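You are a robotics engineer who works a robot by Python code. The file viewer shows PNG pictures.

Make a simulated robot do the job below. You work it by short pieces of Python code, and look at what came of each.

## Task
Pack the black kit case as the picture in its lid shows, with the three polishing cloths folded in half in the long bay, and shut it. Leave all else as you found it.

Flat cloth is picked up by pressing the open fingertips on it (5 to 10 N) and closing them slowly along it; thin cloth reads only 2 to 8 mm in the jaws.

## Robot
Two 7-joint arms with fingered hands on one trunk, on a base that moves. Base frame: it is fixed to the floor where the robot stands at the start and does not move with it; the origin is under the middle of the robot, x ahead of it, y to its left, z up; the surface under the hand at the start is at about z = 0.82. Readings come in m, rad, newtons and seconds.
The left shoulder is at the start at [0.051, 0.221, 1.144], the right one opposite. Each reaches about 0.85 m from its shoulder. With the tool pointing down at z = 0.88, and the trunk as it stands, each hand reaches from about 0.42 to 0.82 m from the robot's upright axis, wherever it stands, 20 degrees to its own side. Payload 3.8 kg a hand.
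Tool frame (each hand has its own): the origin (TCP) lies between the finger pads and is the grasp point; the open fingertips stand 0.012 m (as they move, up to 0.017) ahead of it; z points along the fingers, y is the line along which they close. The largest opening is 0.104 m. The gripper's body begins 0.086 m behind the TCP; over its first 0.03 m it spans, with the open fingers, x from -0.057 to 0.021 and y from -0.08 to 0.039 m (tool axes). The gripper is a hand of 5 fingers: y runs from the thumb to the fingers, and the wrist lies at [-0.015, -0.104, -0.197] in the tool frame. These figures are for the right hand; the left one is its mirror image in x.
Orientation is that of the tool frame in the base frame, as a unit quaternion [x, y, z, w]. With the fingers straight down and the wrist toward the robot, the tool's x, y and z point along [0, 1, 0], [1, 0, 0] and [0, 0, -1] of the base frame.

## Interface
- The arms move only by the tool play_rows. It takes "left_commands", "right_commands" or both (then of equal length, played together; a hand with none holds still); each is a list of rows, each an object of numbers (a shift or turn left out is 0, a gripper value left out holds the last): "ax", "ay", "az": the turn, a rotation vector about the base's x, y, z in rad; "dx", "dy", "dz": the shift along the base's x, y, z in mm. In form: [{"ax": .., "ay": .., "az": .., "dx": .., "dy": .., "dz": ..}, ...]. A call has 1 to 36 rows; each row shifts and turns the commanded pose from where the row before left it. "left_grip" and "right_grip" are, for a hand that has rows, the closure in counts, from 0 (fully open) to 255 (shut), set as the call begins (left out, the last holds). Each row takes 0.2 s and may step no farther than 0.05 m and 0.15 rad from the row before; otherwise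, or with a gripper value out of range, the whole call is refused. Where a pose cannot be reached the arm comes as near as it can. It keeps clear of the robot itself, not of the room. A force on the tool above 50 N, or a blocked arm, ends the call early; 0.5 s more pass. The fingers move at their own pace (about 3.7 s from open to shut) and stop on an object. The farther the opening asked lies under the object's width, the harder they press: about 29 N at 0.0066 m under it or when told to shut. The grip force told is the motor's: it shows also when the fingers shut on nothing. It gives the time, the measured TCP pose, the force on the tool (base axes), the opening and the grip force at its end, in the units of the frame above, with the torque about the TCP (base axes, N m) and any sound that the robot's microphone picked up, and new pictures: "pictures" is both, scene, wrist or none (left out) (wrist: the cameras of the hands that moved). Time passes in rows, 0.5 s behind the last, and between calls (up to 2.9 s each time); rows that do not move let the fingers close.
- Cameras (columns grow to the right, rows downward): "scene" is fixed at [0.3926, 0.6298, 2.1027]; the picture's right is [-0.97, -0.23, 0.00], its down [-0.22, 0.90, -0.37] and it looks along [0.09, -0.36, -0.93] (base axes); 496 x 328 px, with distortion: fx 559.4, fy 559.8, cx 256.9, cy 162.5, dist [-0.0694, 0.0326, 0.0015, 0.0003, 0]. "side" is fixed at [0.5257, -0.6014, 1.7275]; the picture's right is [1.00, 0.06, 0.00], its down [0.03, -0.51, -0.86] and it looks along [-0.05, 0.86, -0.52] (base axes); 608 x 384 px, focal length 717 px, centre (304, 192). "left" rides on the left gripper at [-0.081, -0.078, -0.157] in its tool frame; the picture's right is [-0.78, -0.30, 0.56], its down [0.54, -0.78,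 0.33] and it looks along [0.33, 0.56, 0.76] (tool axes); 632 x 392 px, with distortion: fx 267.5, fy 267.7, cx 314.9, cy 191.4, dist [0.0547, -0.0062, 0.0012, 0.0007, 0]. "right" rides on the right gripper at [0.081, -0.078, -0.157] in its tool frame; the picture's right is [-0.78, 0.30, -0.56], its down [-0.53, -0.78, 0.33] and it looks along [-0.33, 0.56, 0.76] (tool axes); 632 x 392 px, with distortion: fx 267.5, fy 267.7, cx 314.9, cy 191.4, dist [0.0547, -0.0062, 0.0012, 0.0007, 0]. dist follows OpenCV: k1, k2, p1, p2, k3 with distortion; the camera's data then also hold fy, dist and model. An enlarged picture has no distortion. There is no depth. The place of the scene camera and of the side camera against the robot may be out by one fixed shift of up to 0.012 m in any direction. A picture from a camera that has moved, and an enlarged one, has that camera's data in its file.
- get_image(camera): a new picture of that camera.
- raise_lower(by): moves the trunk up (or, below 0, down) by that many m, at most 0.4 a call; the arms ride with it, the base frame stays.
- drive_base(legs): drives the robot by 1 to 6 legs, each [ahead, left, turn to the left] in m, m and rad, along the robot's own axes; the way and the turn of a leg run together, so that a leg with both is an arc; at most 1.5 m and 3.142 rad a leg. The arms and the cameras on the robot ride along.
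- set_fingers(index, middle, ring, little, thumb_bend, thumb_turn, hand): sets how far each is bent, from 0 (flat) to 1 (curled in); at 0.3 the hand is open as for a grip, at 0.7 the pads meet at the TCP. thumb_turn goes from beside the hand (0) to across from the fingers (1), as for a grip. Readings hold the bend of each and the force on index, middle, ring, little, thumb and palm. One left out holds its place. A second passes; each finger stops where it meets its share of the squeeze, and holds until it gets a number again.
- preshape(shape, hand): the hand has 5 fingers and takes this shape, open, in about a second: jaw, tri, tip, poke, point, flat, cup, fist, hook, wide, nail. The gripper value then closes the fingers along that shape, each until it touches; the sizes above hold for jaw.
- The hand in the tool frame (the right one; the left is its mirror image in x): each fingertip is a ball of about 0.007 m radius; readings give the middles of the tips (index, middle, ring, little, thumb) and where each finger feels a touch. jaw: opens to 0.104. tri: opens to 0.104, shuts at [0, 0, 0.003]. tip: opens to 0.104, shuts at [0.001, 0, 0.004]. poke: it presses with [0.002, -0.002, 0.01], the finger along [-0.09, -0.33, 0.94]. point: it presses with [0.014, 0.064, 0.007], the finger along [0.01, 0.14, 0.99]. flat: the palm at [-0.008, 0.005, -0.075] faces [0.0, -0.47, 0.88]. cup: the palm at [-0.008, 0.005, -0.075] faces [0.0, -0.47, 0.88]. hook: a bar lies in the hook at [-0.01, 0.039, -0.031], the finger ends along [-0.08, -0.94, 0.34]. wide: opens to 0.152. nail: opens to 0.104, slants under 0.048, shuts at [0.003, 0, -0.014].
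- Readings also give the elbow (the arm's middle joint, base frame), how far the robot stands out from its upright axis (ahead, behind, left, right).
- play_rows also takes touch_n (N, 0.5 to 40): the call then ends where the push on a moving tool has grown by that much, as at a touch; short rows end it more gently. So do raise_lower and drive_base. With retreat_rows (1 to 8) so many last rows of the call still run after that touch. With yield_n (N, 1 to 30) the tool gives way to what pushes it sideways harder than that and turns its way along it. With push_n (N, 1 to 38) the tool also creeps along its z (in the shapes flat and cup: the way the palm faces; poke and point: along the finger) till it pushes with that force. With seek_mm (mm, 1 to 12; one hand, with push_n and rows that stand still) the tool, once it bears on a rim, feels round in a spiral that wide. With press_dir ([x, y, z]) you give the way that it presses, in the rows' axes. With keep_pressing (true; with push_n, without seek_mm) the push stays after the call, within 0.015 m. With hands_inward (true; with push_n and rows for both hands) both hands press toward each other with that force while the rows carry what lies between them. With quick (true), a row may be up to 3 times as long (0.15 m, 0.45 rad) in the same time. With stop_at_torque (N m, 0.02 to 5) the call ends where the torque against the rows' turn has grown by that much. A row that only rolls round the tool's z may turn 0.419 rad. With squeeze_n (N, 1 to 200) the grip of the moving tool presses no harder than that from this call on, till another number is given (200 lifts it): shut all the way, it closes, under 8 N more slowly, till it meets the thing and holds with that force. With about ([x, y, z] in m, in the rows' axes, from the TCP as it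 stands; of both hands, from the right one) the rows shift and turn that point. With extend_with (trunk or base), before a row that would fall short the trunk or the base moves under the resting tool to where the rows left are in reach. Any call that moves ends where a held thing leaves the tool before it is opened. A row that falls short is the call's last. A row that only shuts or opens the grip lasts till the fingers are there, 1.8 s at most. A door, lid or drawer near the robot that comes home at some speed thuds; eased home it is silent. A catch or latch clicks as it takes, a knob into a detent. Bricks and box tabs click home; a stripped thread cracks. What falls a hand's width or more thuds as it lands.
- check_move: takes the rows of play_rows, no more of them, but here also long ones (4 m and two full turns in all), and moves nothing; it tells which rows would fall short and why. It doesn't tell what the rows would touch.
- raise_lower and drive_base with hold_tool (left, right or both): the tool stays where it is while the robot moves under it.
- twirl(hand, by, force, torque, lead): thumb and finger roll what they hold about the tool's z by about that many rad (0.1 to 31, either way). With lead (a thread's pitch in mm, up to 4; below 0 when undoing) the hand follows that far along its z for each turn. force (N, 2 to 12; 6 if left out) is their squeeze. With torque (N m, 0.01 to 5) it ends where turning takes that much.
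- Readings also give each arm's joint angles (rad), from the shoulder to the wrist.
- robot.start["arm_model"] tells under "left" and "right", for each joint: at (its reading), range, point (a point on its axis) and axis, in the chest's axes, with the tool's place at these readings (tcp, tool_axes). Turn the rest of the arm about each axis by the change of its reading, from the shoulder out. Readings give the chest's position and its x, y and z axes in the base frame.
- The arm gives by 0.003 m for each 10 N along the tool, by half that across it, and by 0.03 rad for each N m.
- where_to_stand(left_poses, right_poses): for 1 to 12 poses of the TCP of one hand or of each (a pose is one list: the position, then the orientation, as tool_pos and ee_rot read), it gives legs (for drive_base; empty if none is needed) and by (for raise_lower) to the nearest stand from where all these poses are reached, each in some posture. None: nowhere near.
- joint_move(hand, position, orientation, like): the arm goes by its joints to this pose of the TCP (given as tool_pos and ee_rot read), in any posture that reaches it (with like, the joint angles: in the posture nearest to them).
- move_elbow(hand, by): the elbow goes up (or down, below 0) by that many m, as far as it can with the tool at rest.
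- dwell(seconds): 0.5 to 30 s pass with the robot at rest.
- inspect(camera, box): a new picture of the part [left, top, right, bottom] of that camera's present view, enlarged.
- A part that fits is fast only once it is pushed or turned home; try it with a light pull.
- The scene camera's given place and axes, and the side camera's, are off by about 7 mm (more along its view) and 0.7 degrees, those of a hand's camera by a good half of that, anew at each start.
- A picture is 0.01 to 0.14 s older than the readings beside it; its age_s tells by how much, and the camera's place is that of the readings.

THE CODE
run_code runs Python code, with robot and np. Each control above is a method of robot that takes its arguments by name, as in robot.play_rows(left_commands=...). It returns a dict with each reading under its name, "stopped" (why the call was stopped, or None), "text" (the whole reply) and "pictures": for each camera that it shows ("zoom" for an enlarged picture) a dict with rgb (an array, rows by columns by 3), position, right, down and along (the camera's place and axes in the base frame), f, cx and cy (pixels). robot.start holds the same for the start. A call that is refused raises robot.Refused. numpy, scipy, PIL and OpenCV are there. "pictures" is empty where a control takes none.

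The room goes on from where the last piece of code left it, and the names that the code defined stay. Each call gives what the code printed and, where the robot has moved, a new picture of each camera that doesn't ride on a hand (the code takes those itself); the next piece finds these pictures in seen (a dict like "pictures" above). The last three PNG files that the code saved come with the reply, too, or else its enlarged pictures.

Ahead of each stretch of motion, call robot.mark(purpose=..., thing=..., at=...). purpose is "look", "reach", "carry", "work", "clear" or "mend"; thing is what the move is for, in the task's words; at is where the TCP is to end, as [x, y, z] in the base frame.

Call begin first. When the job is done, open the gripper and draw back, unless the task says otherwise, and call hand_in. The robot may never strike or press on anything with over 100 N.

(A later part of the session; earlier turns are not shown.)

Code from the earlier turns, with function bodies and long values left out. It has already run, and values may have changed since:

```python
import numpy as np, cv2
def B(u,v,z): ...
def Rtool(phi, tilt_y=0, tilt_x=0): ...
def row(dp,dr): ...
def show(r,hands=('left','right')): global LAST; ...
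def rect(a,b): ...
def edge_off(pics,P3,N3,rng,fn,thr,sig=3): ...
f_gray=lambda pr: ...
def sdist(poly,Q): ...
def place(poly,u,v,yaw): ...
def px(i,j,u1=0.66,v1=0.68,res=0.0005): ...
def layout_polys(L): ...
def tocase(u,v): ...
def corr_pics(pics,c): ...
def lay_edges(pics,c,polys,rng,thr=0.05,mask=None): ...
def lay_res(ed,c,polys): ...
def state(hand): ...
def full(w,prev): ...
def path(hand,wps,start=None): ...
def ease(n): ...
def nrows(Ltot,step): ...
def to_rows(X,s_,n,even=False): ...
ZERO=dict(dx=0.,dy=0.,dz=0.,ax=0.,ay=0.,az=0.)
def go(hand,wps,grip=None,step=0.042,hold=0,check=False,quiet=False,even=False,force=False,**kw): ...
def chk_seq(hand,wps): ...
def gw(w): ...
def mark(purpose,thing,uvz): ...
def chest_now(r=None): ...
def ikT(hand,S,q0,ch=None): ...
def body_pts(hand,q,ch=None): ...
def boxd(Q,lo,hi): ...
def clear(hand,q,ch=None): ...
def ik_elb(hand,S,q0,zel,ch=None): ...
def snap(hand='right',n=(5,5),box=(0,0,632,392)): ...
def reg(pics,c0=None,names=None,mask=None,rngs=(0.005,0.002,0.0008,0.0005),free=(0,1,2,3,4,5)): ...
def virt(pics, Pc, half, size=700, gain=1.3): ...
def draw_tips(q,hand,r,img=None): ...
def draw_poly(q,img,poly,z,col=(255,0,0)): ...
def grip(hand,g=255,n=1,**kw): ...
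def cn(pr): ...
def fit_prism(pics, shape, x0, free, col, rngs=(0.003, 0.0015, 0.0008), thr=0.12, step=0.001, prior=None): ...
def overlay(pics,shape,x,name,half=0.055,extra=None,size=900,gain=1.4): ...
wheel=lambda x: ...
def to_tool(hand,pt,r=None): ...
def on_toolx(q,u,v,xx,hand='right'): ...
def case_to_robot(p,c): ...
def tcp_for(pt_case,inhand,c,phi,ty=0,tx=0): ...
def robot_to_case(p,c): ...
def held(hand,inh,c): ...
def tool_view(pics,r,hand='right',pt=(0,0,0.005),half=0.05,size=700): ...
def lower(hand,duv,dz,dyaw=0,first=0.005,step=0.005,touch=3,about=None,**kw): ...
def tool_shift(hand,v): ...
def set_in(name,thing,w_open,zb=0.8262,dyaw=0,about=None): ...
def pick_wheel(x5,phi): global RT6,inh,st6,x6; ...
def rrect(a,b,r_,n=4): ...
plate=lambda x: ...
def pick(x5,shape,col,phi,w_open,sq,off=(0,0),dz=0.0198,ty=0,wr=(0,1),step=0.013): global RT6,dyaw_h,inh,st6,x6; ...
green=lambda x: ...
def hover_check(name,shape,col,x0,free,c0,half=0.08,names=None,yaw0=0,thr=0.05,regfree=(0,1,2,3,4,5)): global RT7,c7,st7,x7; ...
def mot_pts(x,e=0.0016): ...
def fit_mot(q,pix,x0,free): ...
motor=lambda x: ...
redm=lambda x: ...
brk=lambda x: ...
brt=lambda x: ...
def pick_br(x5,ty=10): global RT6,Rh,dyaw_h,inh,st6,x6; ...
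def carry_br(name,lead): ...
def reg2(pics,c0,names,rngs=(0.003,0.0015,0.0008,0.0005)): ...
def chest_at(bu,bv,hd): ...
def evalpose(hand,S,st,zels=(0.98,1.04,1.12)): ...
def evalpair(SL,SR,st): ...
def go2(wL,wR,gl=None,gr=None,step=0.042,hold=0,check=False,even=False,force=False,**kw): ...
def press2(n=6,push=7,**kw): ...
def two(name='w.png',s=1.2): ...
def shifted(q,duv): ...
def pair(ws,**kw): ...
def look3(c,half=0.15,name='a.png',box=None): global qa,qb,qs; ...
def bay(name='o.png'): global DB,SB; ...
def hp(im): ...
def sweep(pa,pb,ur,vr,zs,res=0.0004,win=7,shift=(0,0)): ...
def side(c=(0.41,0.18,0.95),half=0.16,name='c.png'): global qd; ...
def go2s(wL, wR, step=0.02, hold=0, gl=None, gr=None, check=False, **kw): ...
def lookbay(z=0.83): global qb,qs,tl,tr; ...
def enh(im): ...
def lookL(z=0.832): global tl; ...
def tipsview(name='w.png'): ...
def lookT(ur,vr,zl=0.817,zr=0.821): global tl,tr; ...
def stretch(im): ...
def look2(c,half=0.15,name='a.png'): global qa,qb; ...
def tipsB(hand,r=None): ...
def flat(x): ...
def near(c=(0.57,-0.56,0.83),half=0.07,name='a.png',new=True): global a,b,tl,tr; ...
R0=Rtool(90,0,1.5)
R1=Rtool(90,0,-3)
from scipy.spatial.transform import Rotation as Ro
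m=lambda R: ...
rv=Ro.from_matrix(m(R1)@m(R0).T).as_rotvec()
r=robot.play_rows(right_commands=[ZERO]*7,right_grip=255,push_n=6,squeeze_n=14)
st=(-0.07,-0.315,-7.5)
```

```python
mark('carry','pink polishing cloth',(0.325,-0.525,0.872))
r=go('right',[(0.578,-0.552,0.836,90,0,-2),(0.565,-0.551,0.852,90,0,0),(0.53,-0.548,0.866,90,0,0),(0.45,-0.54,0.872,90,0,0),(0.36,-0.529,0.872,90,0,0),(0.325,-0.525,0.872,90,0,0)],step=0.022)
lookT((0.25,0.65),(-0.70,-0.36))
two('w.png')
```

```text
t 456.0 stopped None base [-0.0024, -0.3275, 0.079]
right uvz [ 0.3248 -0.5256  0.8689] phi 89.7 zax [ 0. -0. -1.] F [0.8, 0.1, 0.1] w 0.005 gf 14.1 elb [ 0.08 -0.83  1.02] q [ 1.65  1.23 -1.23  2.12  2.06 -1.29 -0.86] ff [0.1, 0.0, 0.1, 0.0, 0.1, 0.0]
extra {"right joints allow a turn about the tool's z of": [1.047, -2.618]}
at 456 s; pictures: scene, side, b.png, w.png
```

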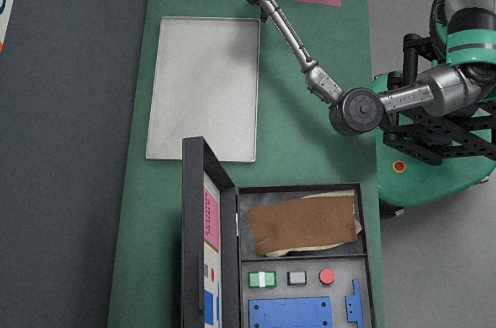

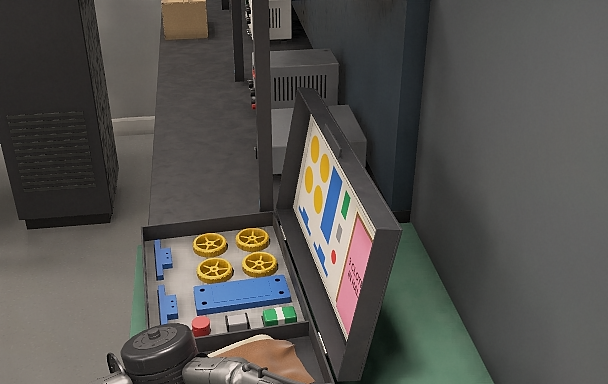

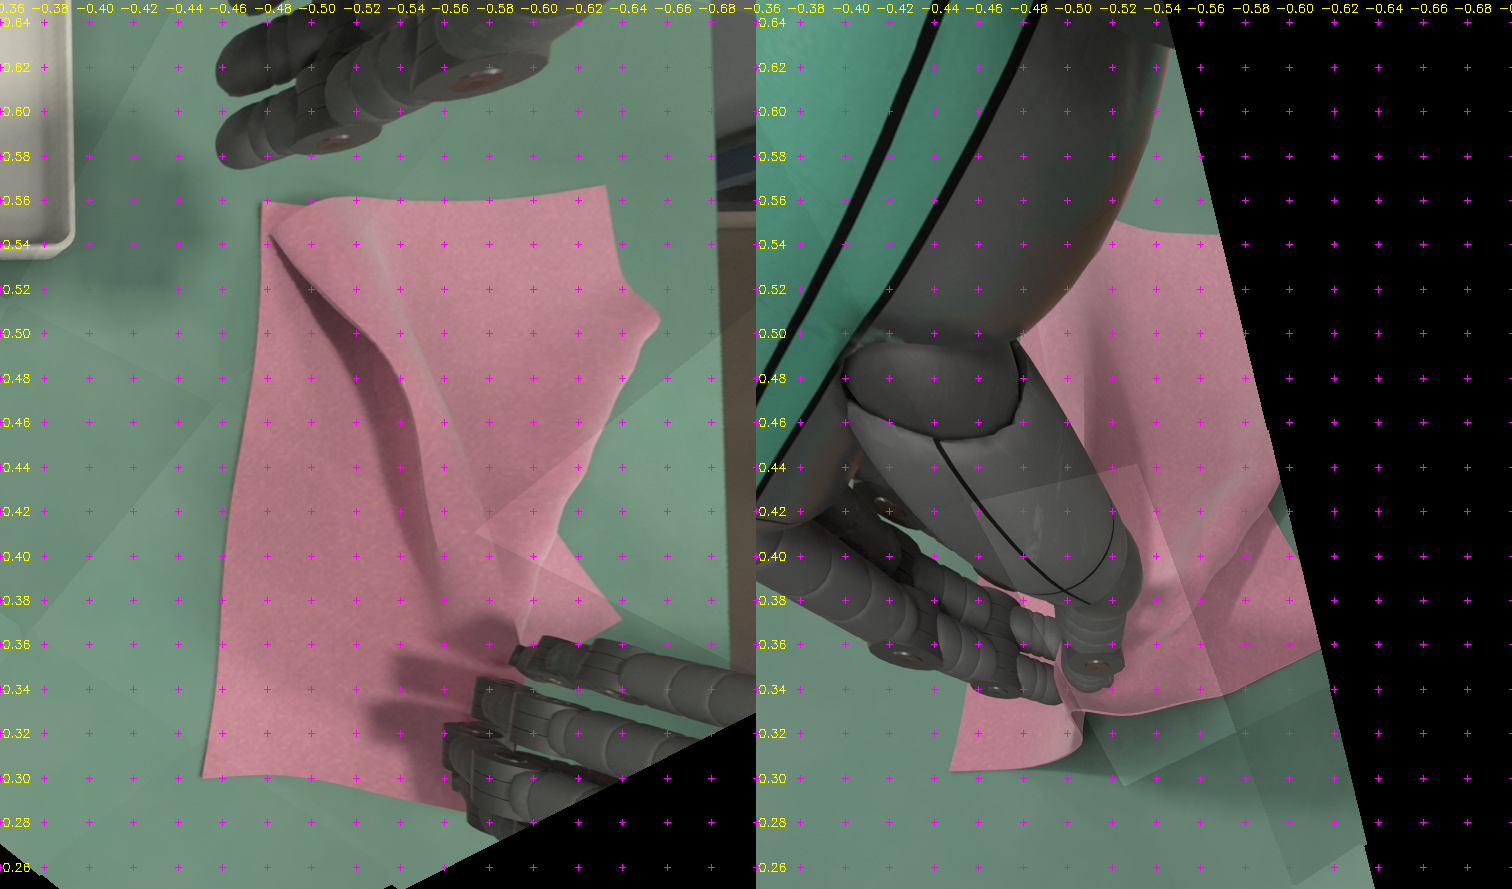

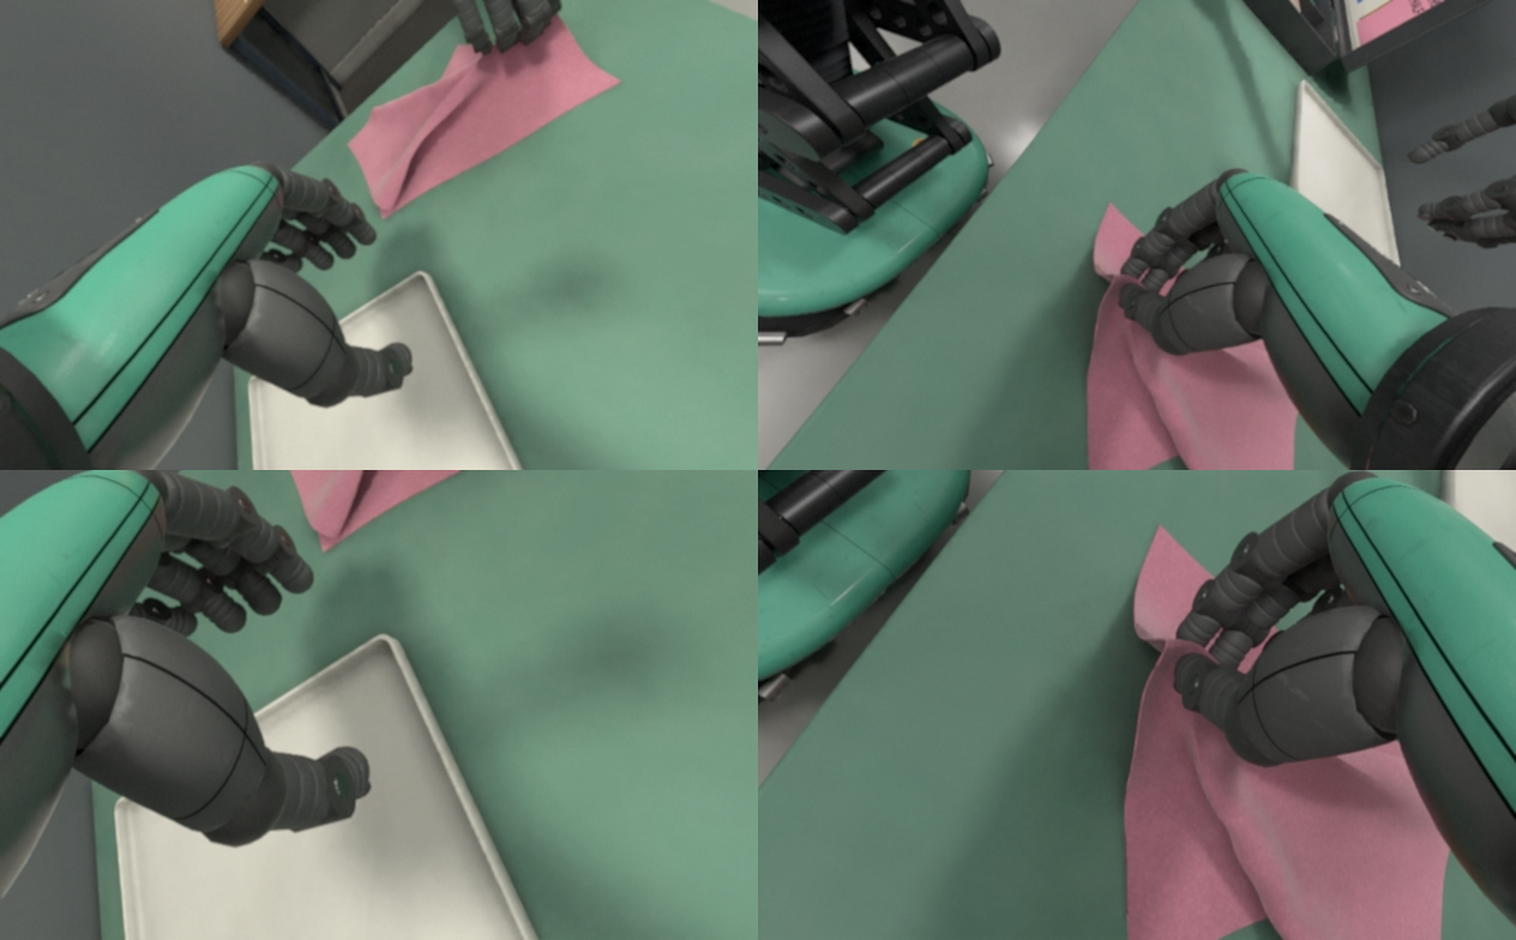

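```python
mark('mend','pink polishing cloth',(0.335,-0.535,0.84))
r=go('right',[(0.328,-0.528,0.858,92,0,0),(0.333,-0.533,0.845,95,0,0),(0.335,-0.535,0.838,96,0,0)],step=0.012)
lookT((0.25,0.65),(-0.70,-0.36))
near(c=(0.33,-0.54,0.83),half=0.11)
```

```text
t 457.3 stopped None base [-0.0024, -0.3275, 0.079]
right uvz [ 0.3347 -0.5356  0.8392] phi 95.8 zax [ 0.  0. -1.] F [0.9, -0.3, 2.1] w 0.0052 gf 13.6 elb [ 0.09 -0.82  1.01] q [ 1.62  1.2  -1.29  2.03  2.06 -1.3  -1.03] ff [0.0, 0.1, 0.0, 0.1, 0.1, 0.0]
extra {"right joints allow a turn about the tool's z of": [1.222, -2.443]}
at 457 s; pictures: scene, side, b.png, a.png
```

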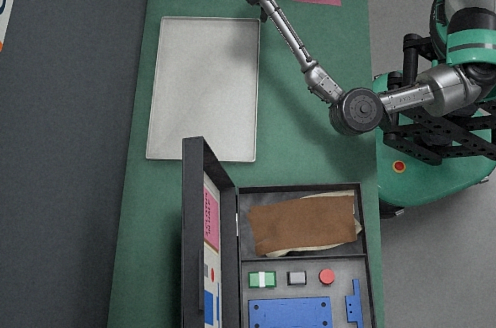

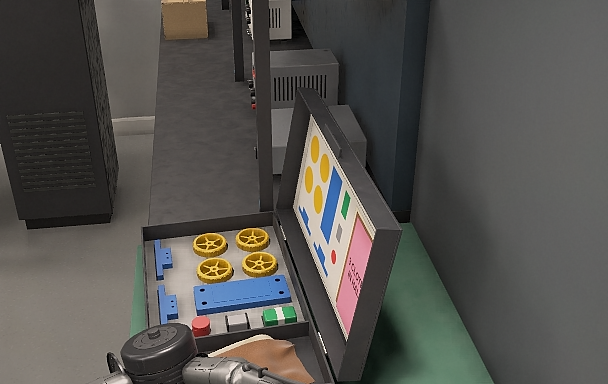

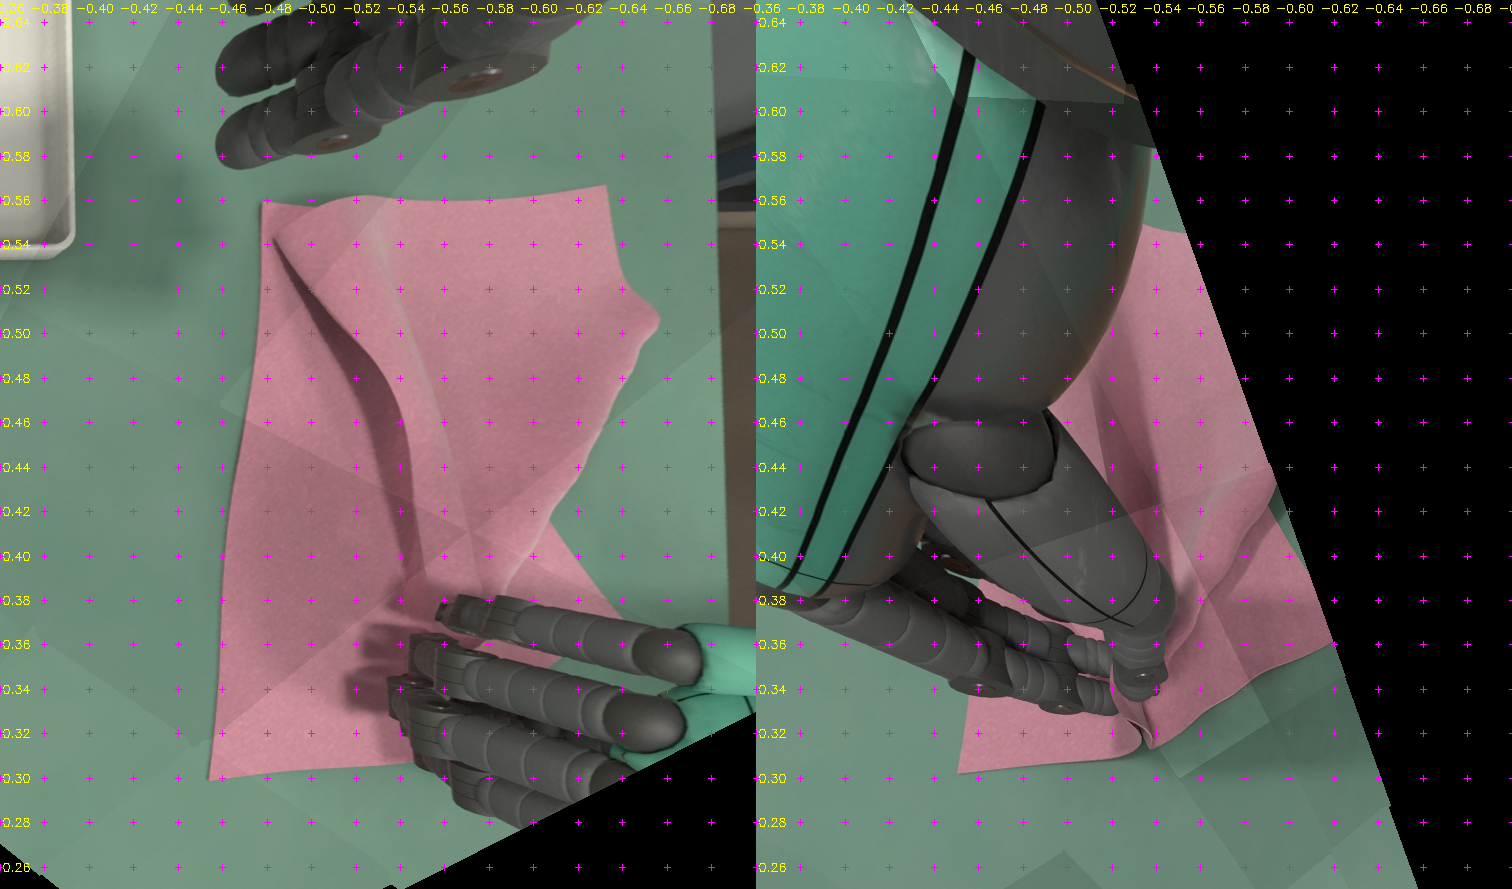

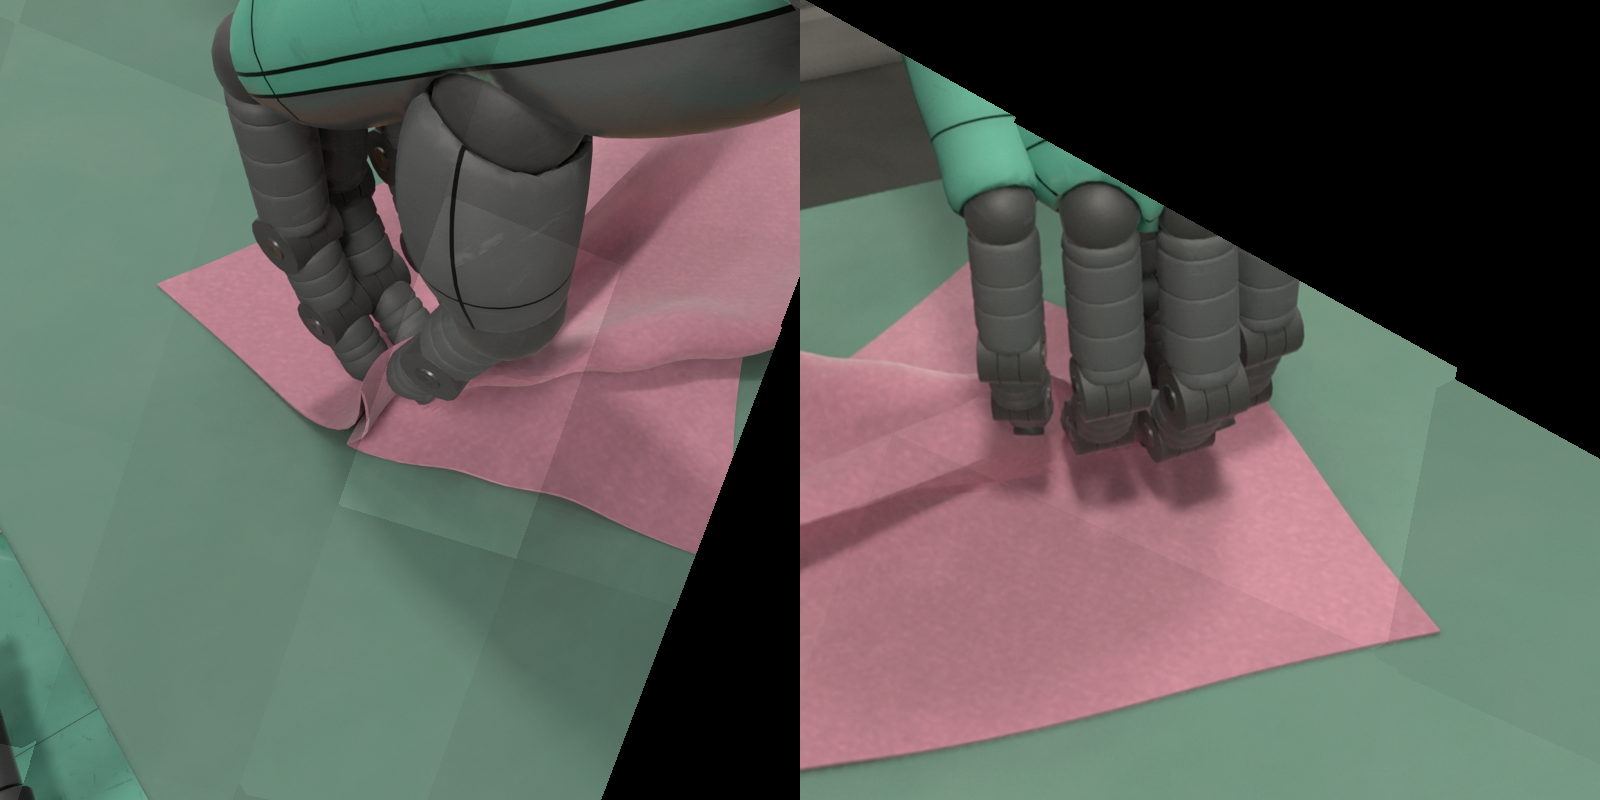

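```python
r=go('right',[(0.336,-0.537,0.838,98,0,-1),(0.338,-0.540,0.837,102,0,-1.5),(0.339,-0.5415,0.836,104,0,-2)],grip=gw(0.030),step=0.003,hold=1)
print(tipsB('right',r))
near(c=(0.33,-0.54,0.83),half=0.07)
lookT((0.25,0.45),(-0.68,-0.42))
```

```text
t 461.1 stopped None base [-0.0024, -0.3275, 0.079]
right uvz [ 0.3392 -0.5411  0.835 ] phi 104.0 zax [-0.01  0.03 -1.  ] F [0.2, -0.2, 0.5] w 0.0328 gf 0.0 elb [ 0.1  -0.82  1.  ] q [ 1.6   1.15 -1.28  1.95  2.12 -1.39 -1.2 ] ff [0.0, 0.0, 0.1, 0.0, 0.1, 0.0]
extra {"right joints allow a turn about the tool's z of": [1.571, -2.269]}
[[ 0.3266 -0.5202  0.8329]
 [ 0.3445 -0.5162  0.8322]
 [ 0.3596 -0.5126  0.836 ]
 [ 0.3742 -0.5083  0.8479]
 [ 0.3449 -0.5638  0.8309]]
at 461 s; pictures: scene, side, b.png
```

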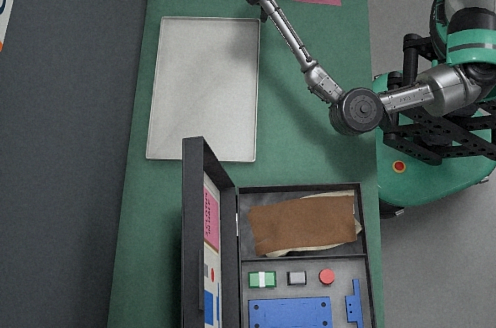

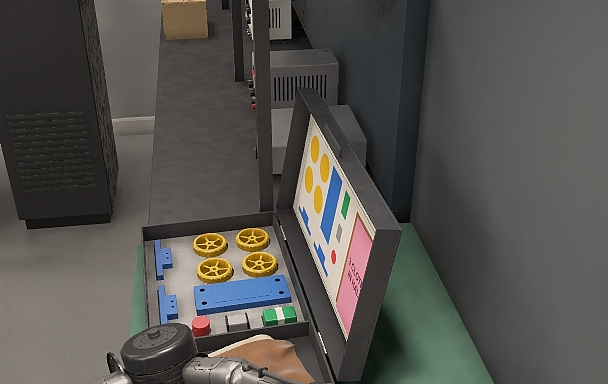

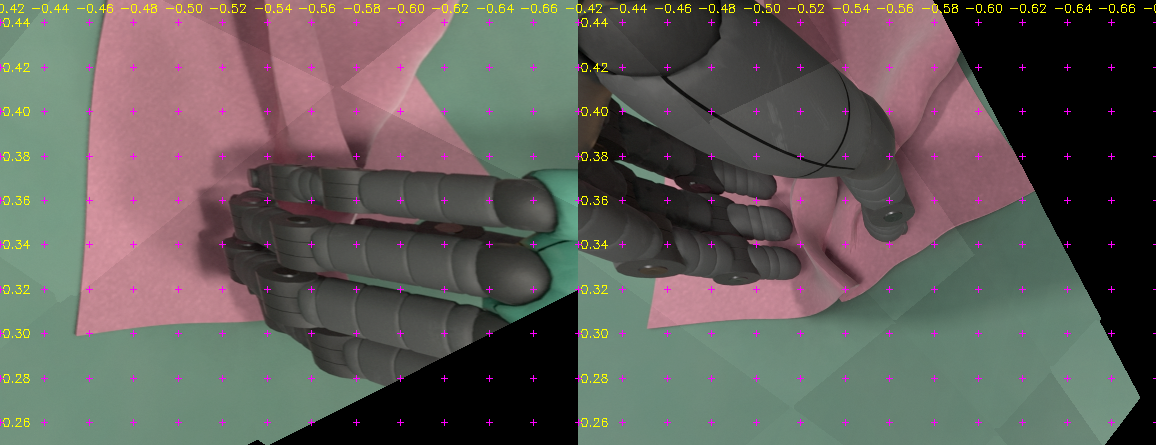

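```python
near(c=(0.335,-0.54,0.83),half=0.055)
```

```text
at 461 s; pictures: a.png
```

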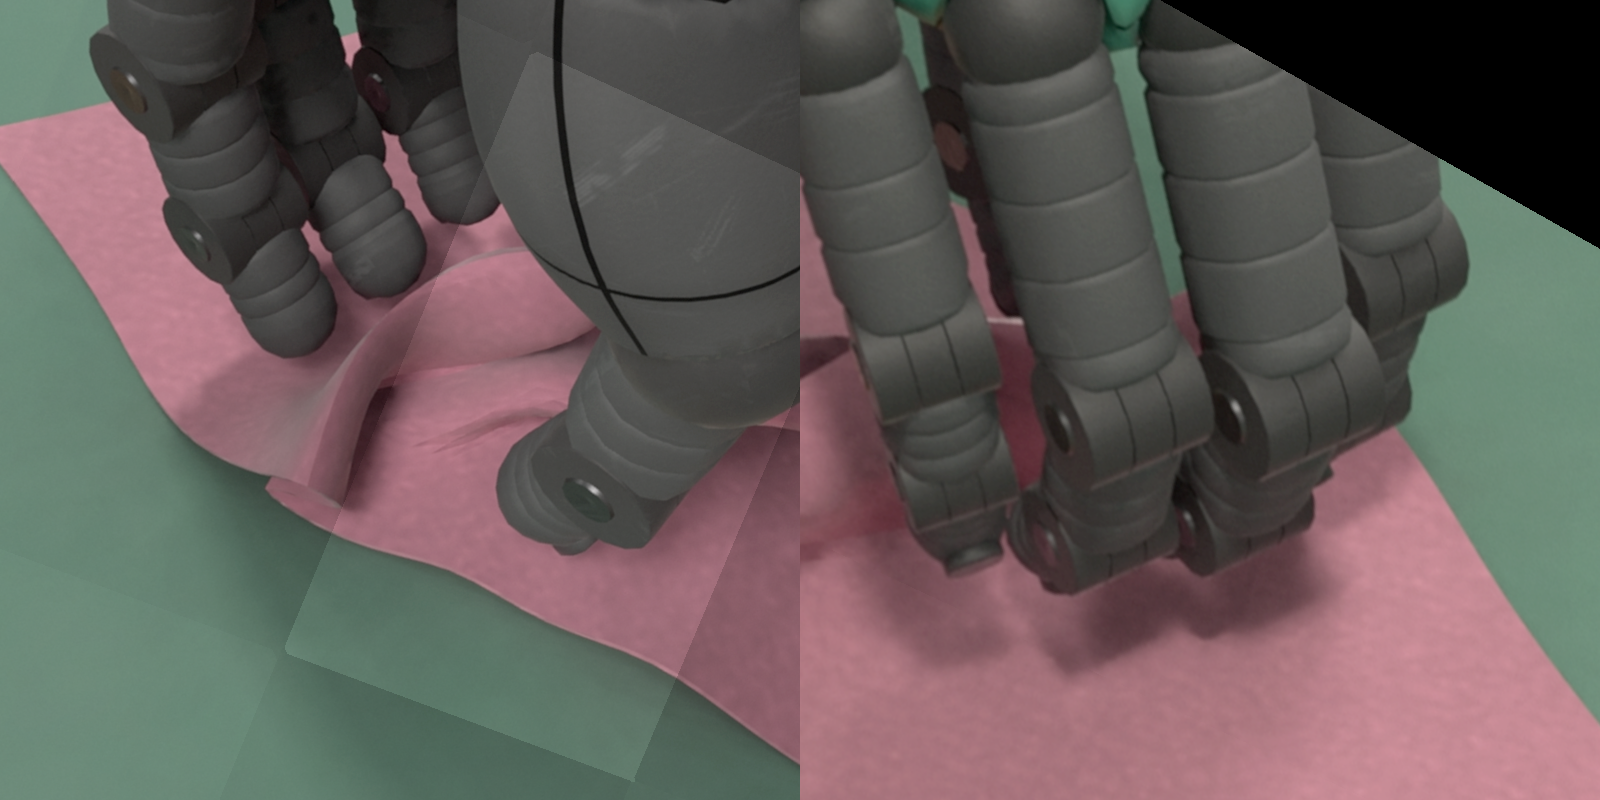

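```python
mark('reach','pink polishing cloth',(0.339,-0.5415,0.828))
r=robot.play_rows(right_commands=[row(np.array([0,0,-0.003]),np.zeros(3))]*4,touch_n=3); show(r,('right',))
r=robot.play_rows(right_commands=[ZERO]*3,push_n=6.5); show(r,('right',)); print(tipsB('right',r))
r=robot.play_rows(right_commands=[ZERO]*6,right_grip=gw(0.016),push_n=6.5); show(r,('right',)); print(tipsB('right',r))
near(c=(0.335,-0.54,0.83),half=0.055)
lookT((0.25,0.45),(-0.68,-0.42))
near(c=(0.335,-0.54,0.83),half=0.055,new=False,name='c.png') if False else None
```

```text
t 462.4 stopped stopped in row 4 (right hand): the force on the tool changed by as much as was asked; the commanded pose now lies on the row's line, as far along as the tool got base [-0.0024, -0.3275, 0.079]
right uvz [ 0.34   -0.5413  0.8297] phi 104.0 zax [-0.01  0.03 -1.  ] F [0.7, 0.0, -0.3] w 0.0252 gf 12.8 elb [ 0.1  -0.82  1.  ] q [ 1.58  1.15 -1.28  1.94  2.11 -1.39 -1.21] ff [0.1, 0.0, 0.1, 0.1, 0.0, 0.0]
extra {"right joints allow a turn about the tool's z of": [1.571, -2.269], 'stopped in row 4 (right hand)': "the force on the tool changed by as much as was asked; the commanded pose now lies on the row's line, as far along as the tool got"}
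t 463.5 stopped None base [-0.0024, -0.3275, 0.079]
right uvz [ 0.3392 -0.5402  0.8289] phi 104.0 zax [-0.    0.03 -1.  ] F [-0.2, 0.0, 8.4] w 0.0166 gf 0.5 elb [ 0.1  -0.82  1.  ] q [ 1.58  1.15 -1.28  1.94  2.11 -1.38 -1.21] ff [0.1, 0.1, 0.0, 0.0, 0.1, 0.0]
extra {'left_mean force': [0.0, -0.4, 0.35], 'right_mean force': [0.1, -0.34, 5.25], "right joints allow a turn about the tool's z of": [1.571, -2.269]}
[[ 0.3305 -0.5285  0.8257]
 [ 0.346  -0.5229  0.8265]
 [ 0.3627 -0.5234  0.8297]
 [ 0.3778 -0.5179  0.8418]
 [ 0.3403 -0.5507  0.8274]]
t 465.2 stopped None base [-0.0024, -0.3275, 0.079]
right uvz [ 0.3383 -0.538   0.8305] phi 104.0 zax [-0.01  0.03 -1.  ] F [-1.9, 3.7, 7.3] w 0.0176 gf 0.1 elb [ 0.1  -0.82  1.  ] q [ 1.58  1.14 -1.28  1.95  2.11 -1.38 -1.2 ] ff [0.1, 0.0, 0.0, 0.1, 0.0, 0.0]
extra {'left_mean force': [0.05, -0.46, 0.29], 'right_mean force': [-1.31, 2.06, 7.92], "right joints allow a turn about the tool's z of": [1.571, -2.269]}
[[ 0.3288 -0.5238  0.8275]
 [ 0.3451 -0.5207  0.8281]
 [ 0.3609 -0.516   0.8308]
 [ 0.3758 -0.5112  0.8436]
 [ 0.3423 -0.5532  0.827 ]]
at 465 s; pictures: scene, side, b.png
```

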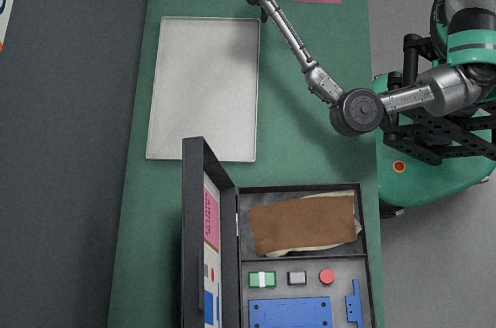

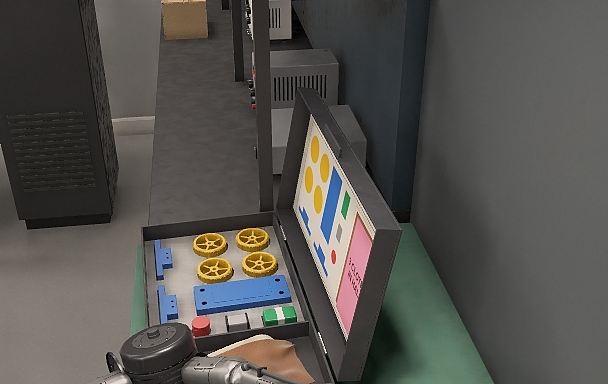

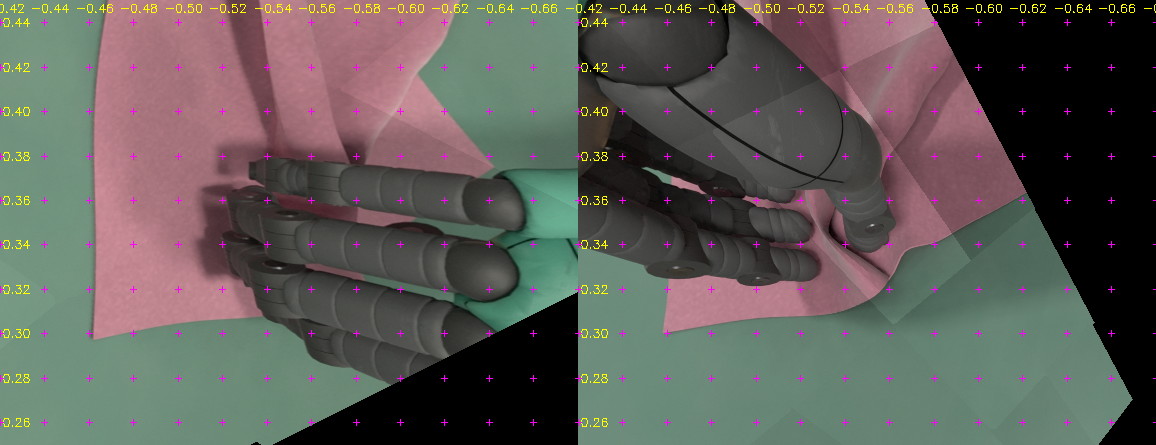

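```python
near(c=(0.335,-0.545,0.83),half=0.055)
```

```text
at 465 s; pictures: a.png
```

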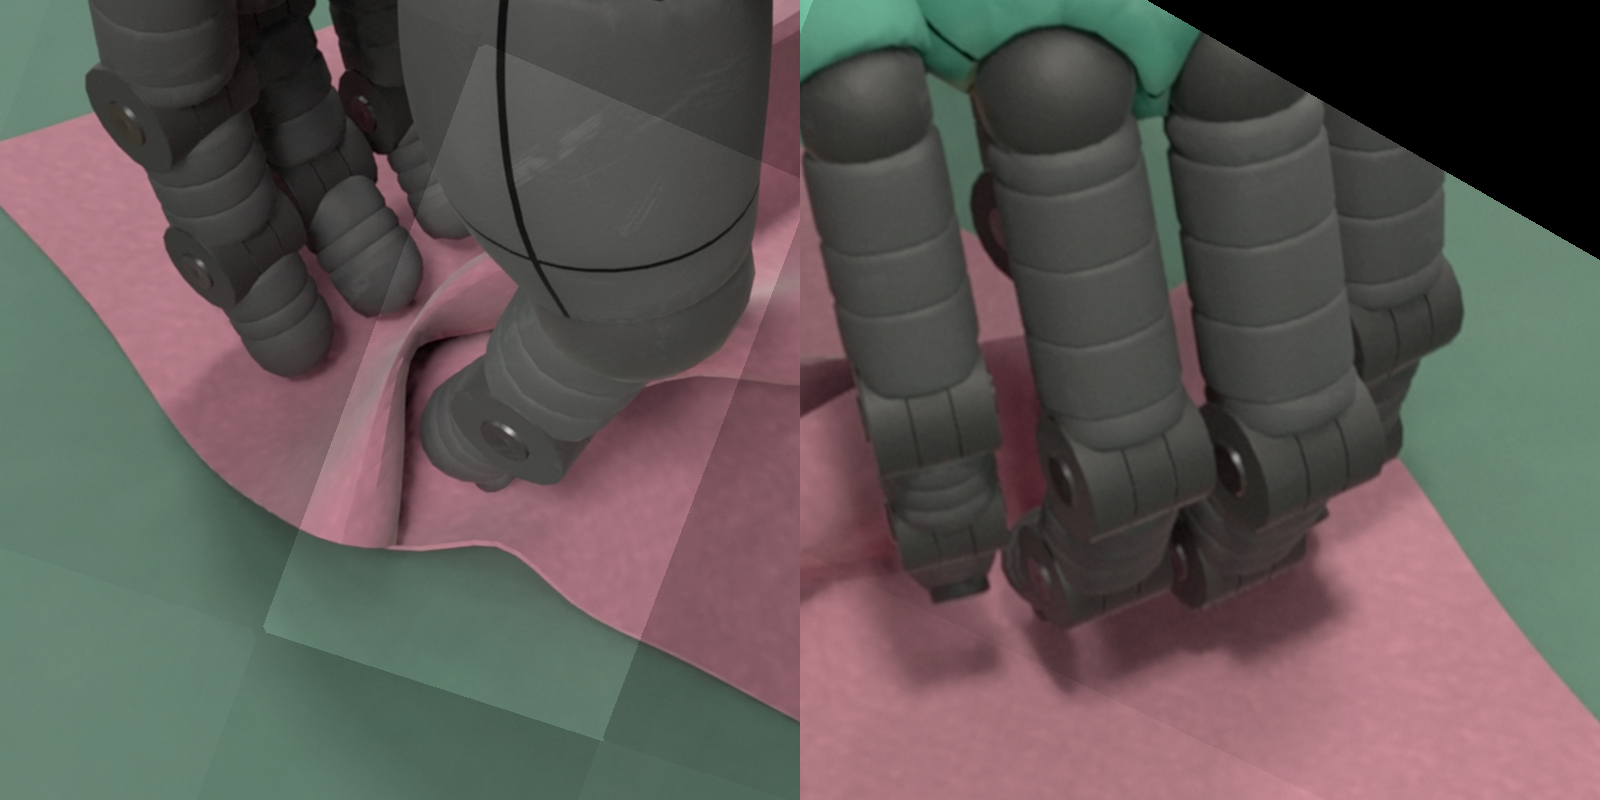

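```python
r=robot.play_rows(right_commands=[ZERO]*7,right_grip=255,push_n=6.5,squeeze_n=14); show(r,('right',)); print(tipsB('right',r))
near(c=(0.335,-0.545,0.83),half=0.055)
```

```text
t 467.9 stopped None base [-0.0024, -0.3275, 0.079]
right uvz [ 0.3385 -0.5399  0.8318] phi 104.0 zax [-0.    0.03 -1.  ] F [-1.5, -0.7, 7.5] w 0.0 gf 14.0 elb [ 0.1  -0.82  1.  ] q [ 1.58  1.15 -1.27  1.95  2.11 -1.39 -1.2 ] ff [0.1, 0.0, 0.0, 0.0, 0.0, 0.0]
extra {'left_mean force': [-0.01, -0.18, 0.18], 'right_mean force': [-1.4, 0.17, 7.1], "right joints allow a turn about the tool's z of": [1.571, -2.269]}
[[ 0.3348 -0.5358  0.8273]
 [ 0.3493 -0.5357  0.8295]
 [ 0.3661 -0.5328  0.8317]
 [ 0.3793 -0.5281  0.8442]
 [ 0.3416 -0.5476  0.8283]]
at 468 s; pictures: scene, side, a.png
```

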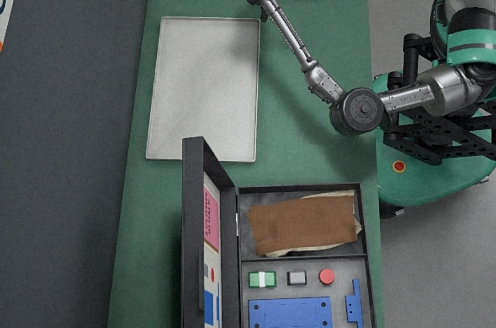

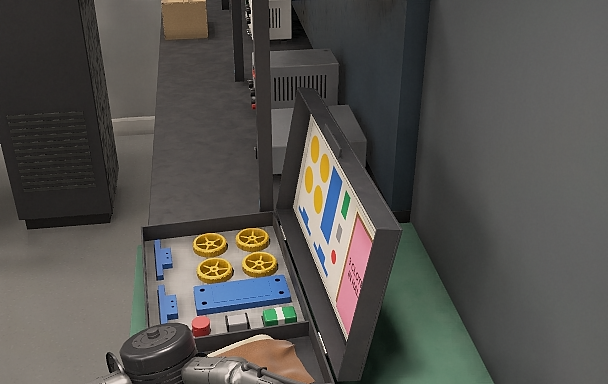

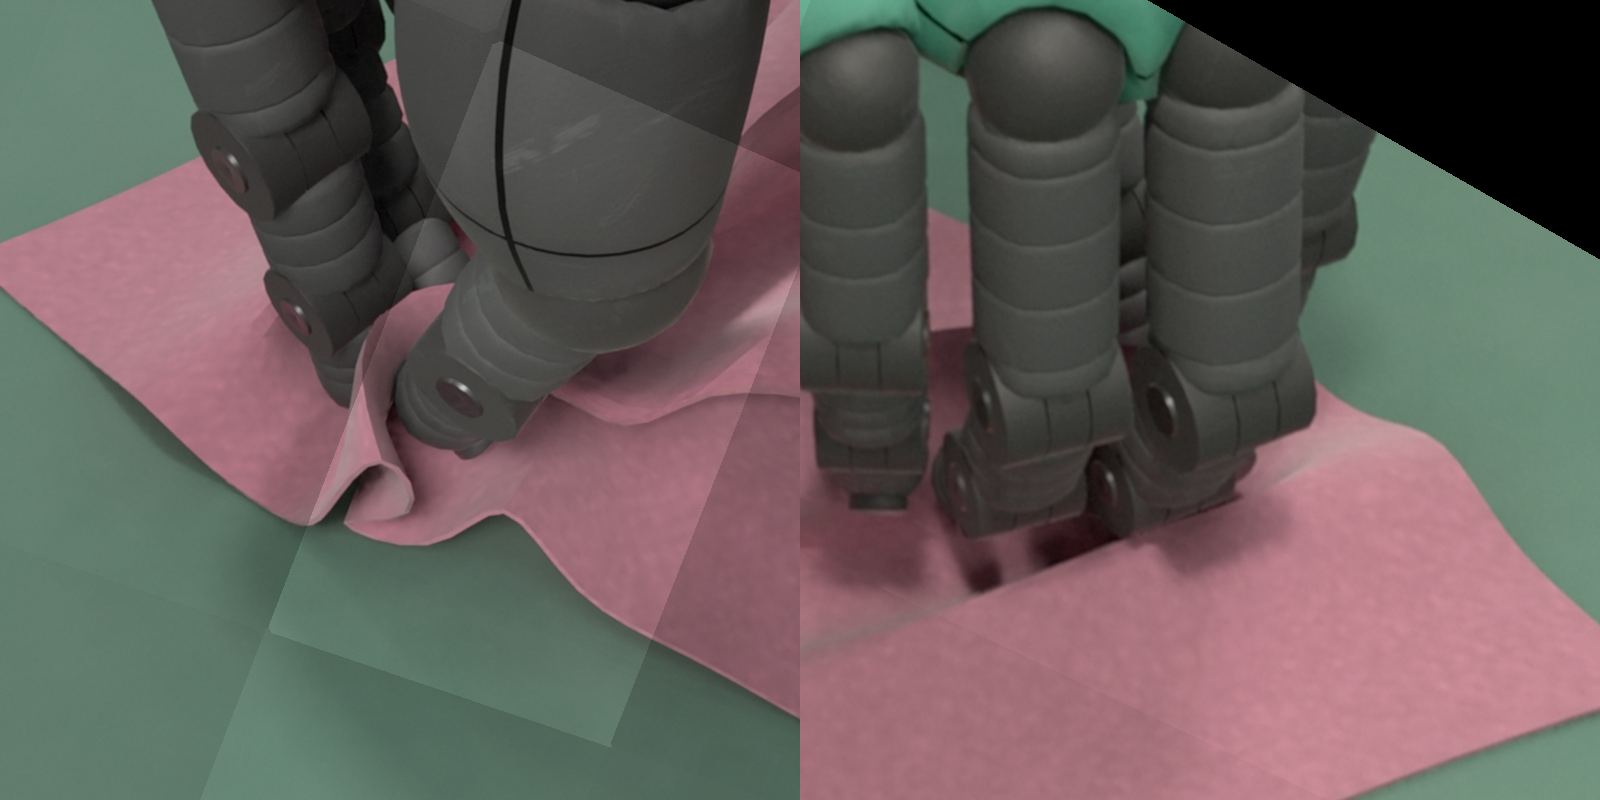

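```python
mark('carry','pink polishing cloth',(0.325,-0.535,0.868))
r=go('right',[(0.338,-0.540,0.840,103,0,-1),(0.333,-0.538,0.855,97,0,0),(0.325,-0.535,0.868,91,0,0)],step=0.012)
lookT((0.25,0.62),(-0.70,-0.40))
near(c=(0.33,-0.54,0.84),half=0.12)
```

```text
t 469.9 stopped None base [-0.0024, -0.3275, 0.079]
right uvz [ 0.3257 -0.5356  0.8654] phi 91.0 zax [-0.01 -0.   -1.  ] F [0.5, 0.0, 0.3] w 0.0 gf 13.8 elb [ 0.08 -0.83  1.01] q [ 1.63  1.24 -1.23  2.09  2.07 -1.31 -0.91] ff [0.1, 0.0, 0.1, 0.1, 0.0, 0.0]
extra {"right joints allow a turn about the tool's z of": [1.047, -2.443]}
at 470 s; pictures: scene, side, b.png, a.png
```

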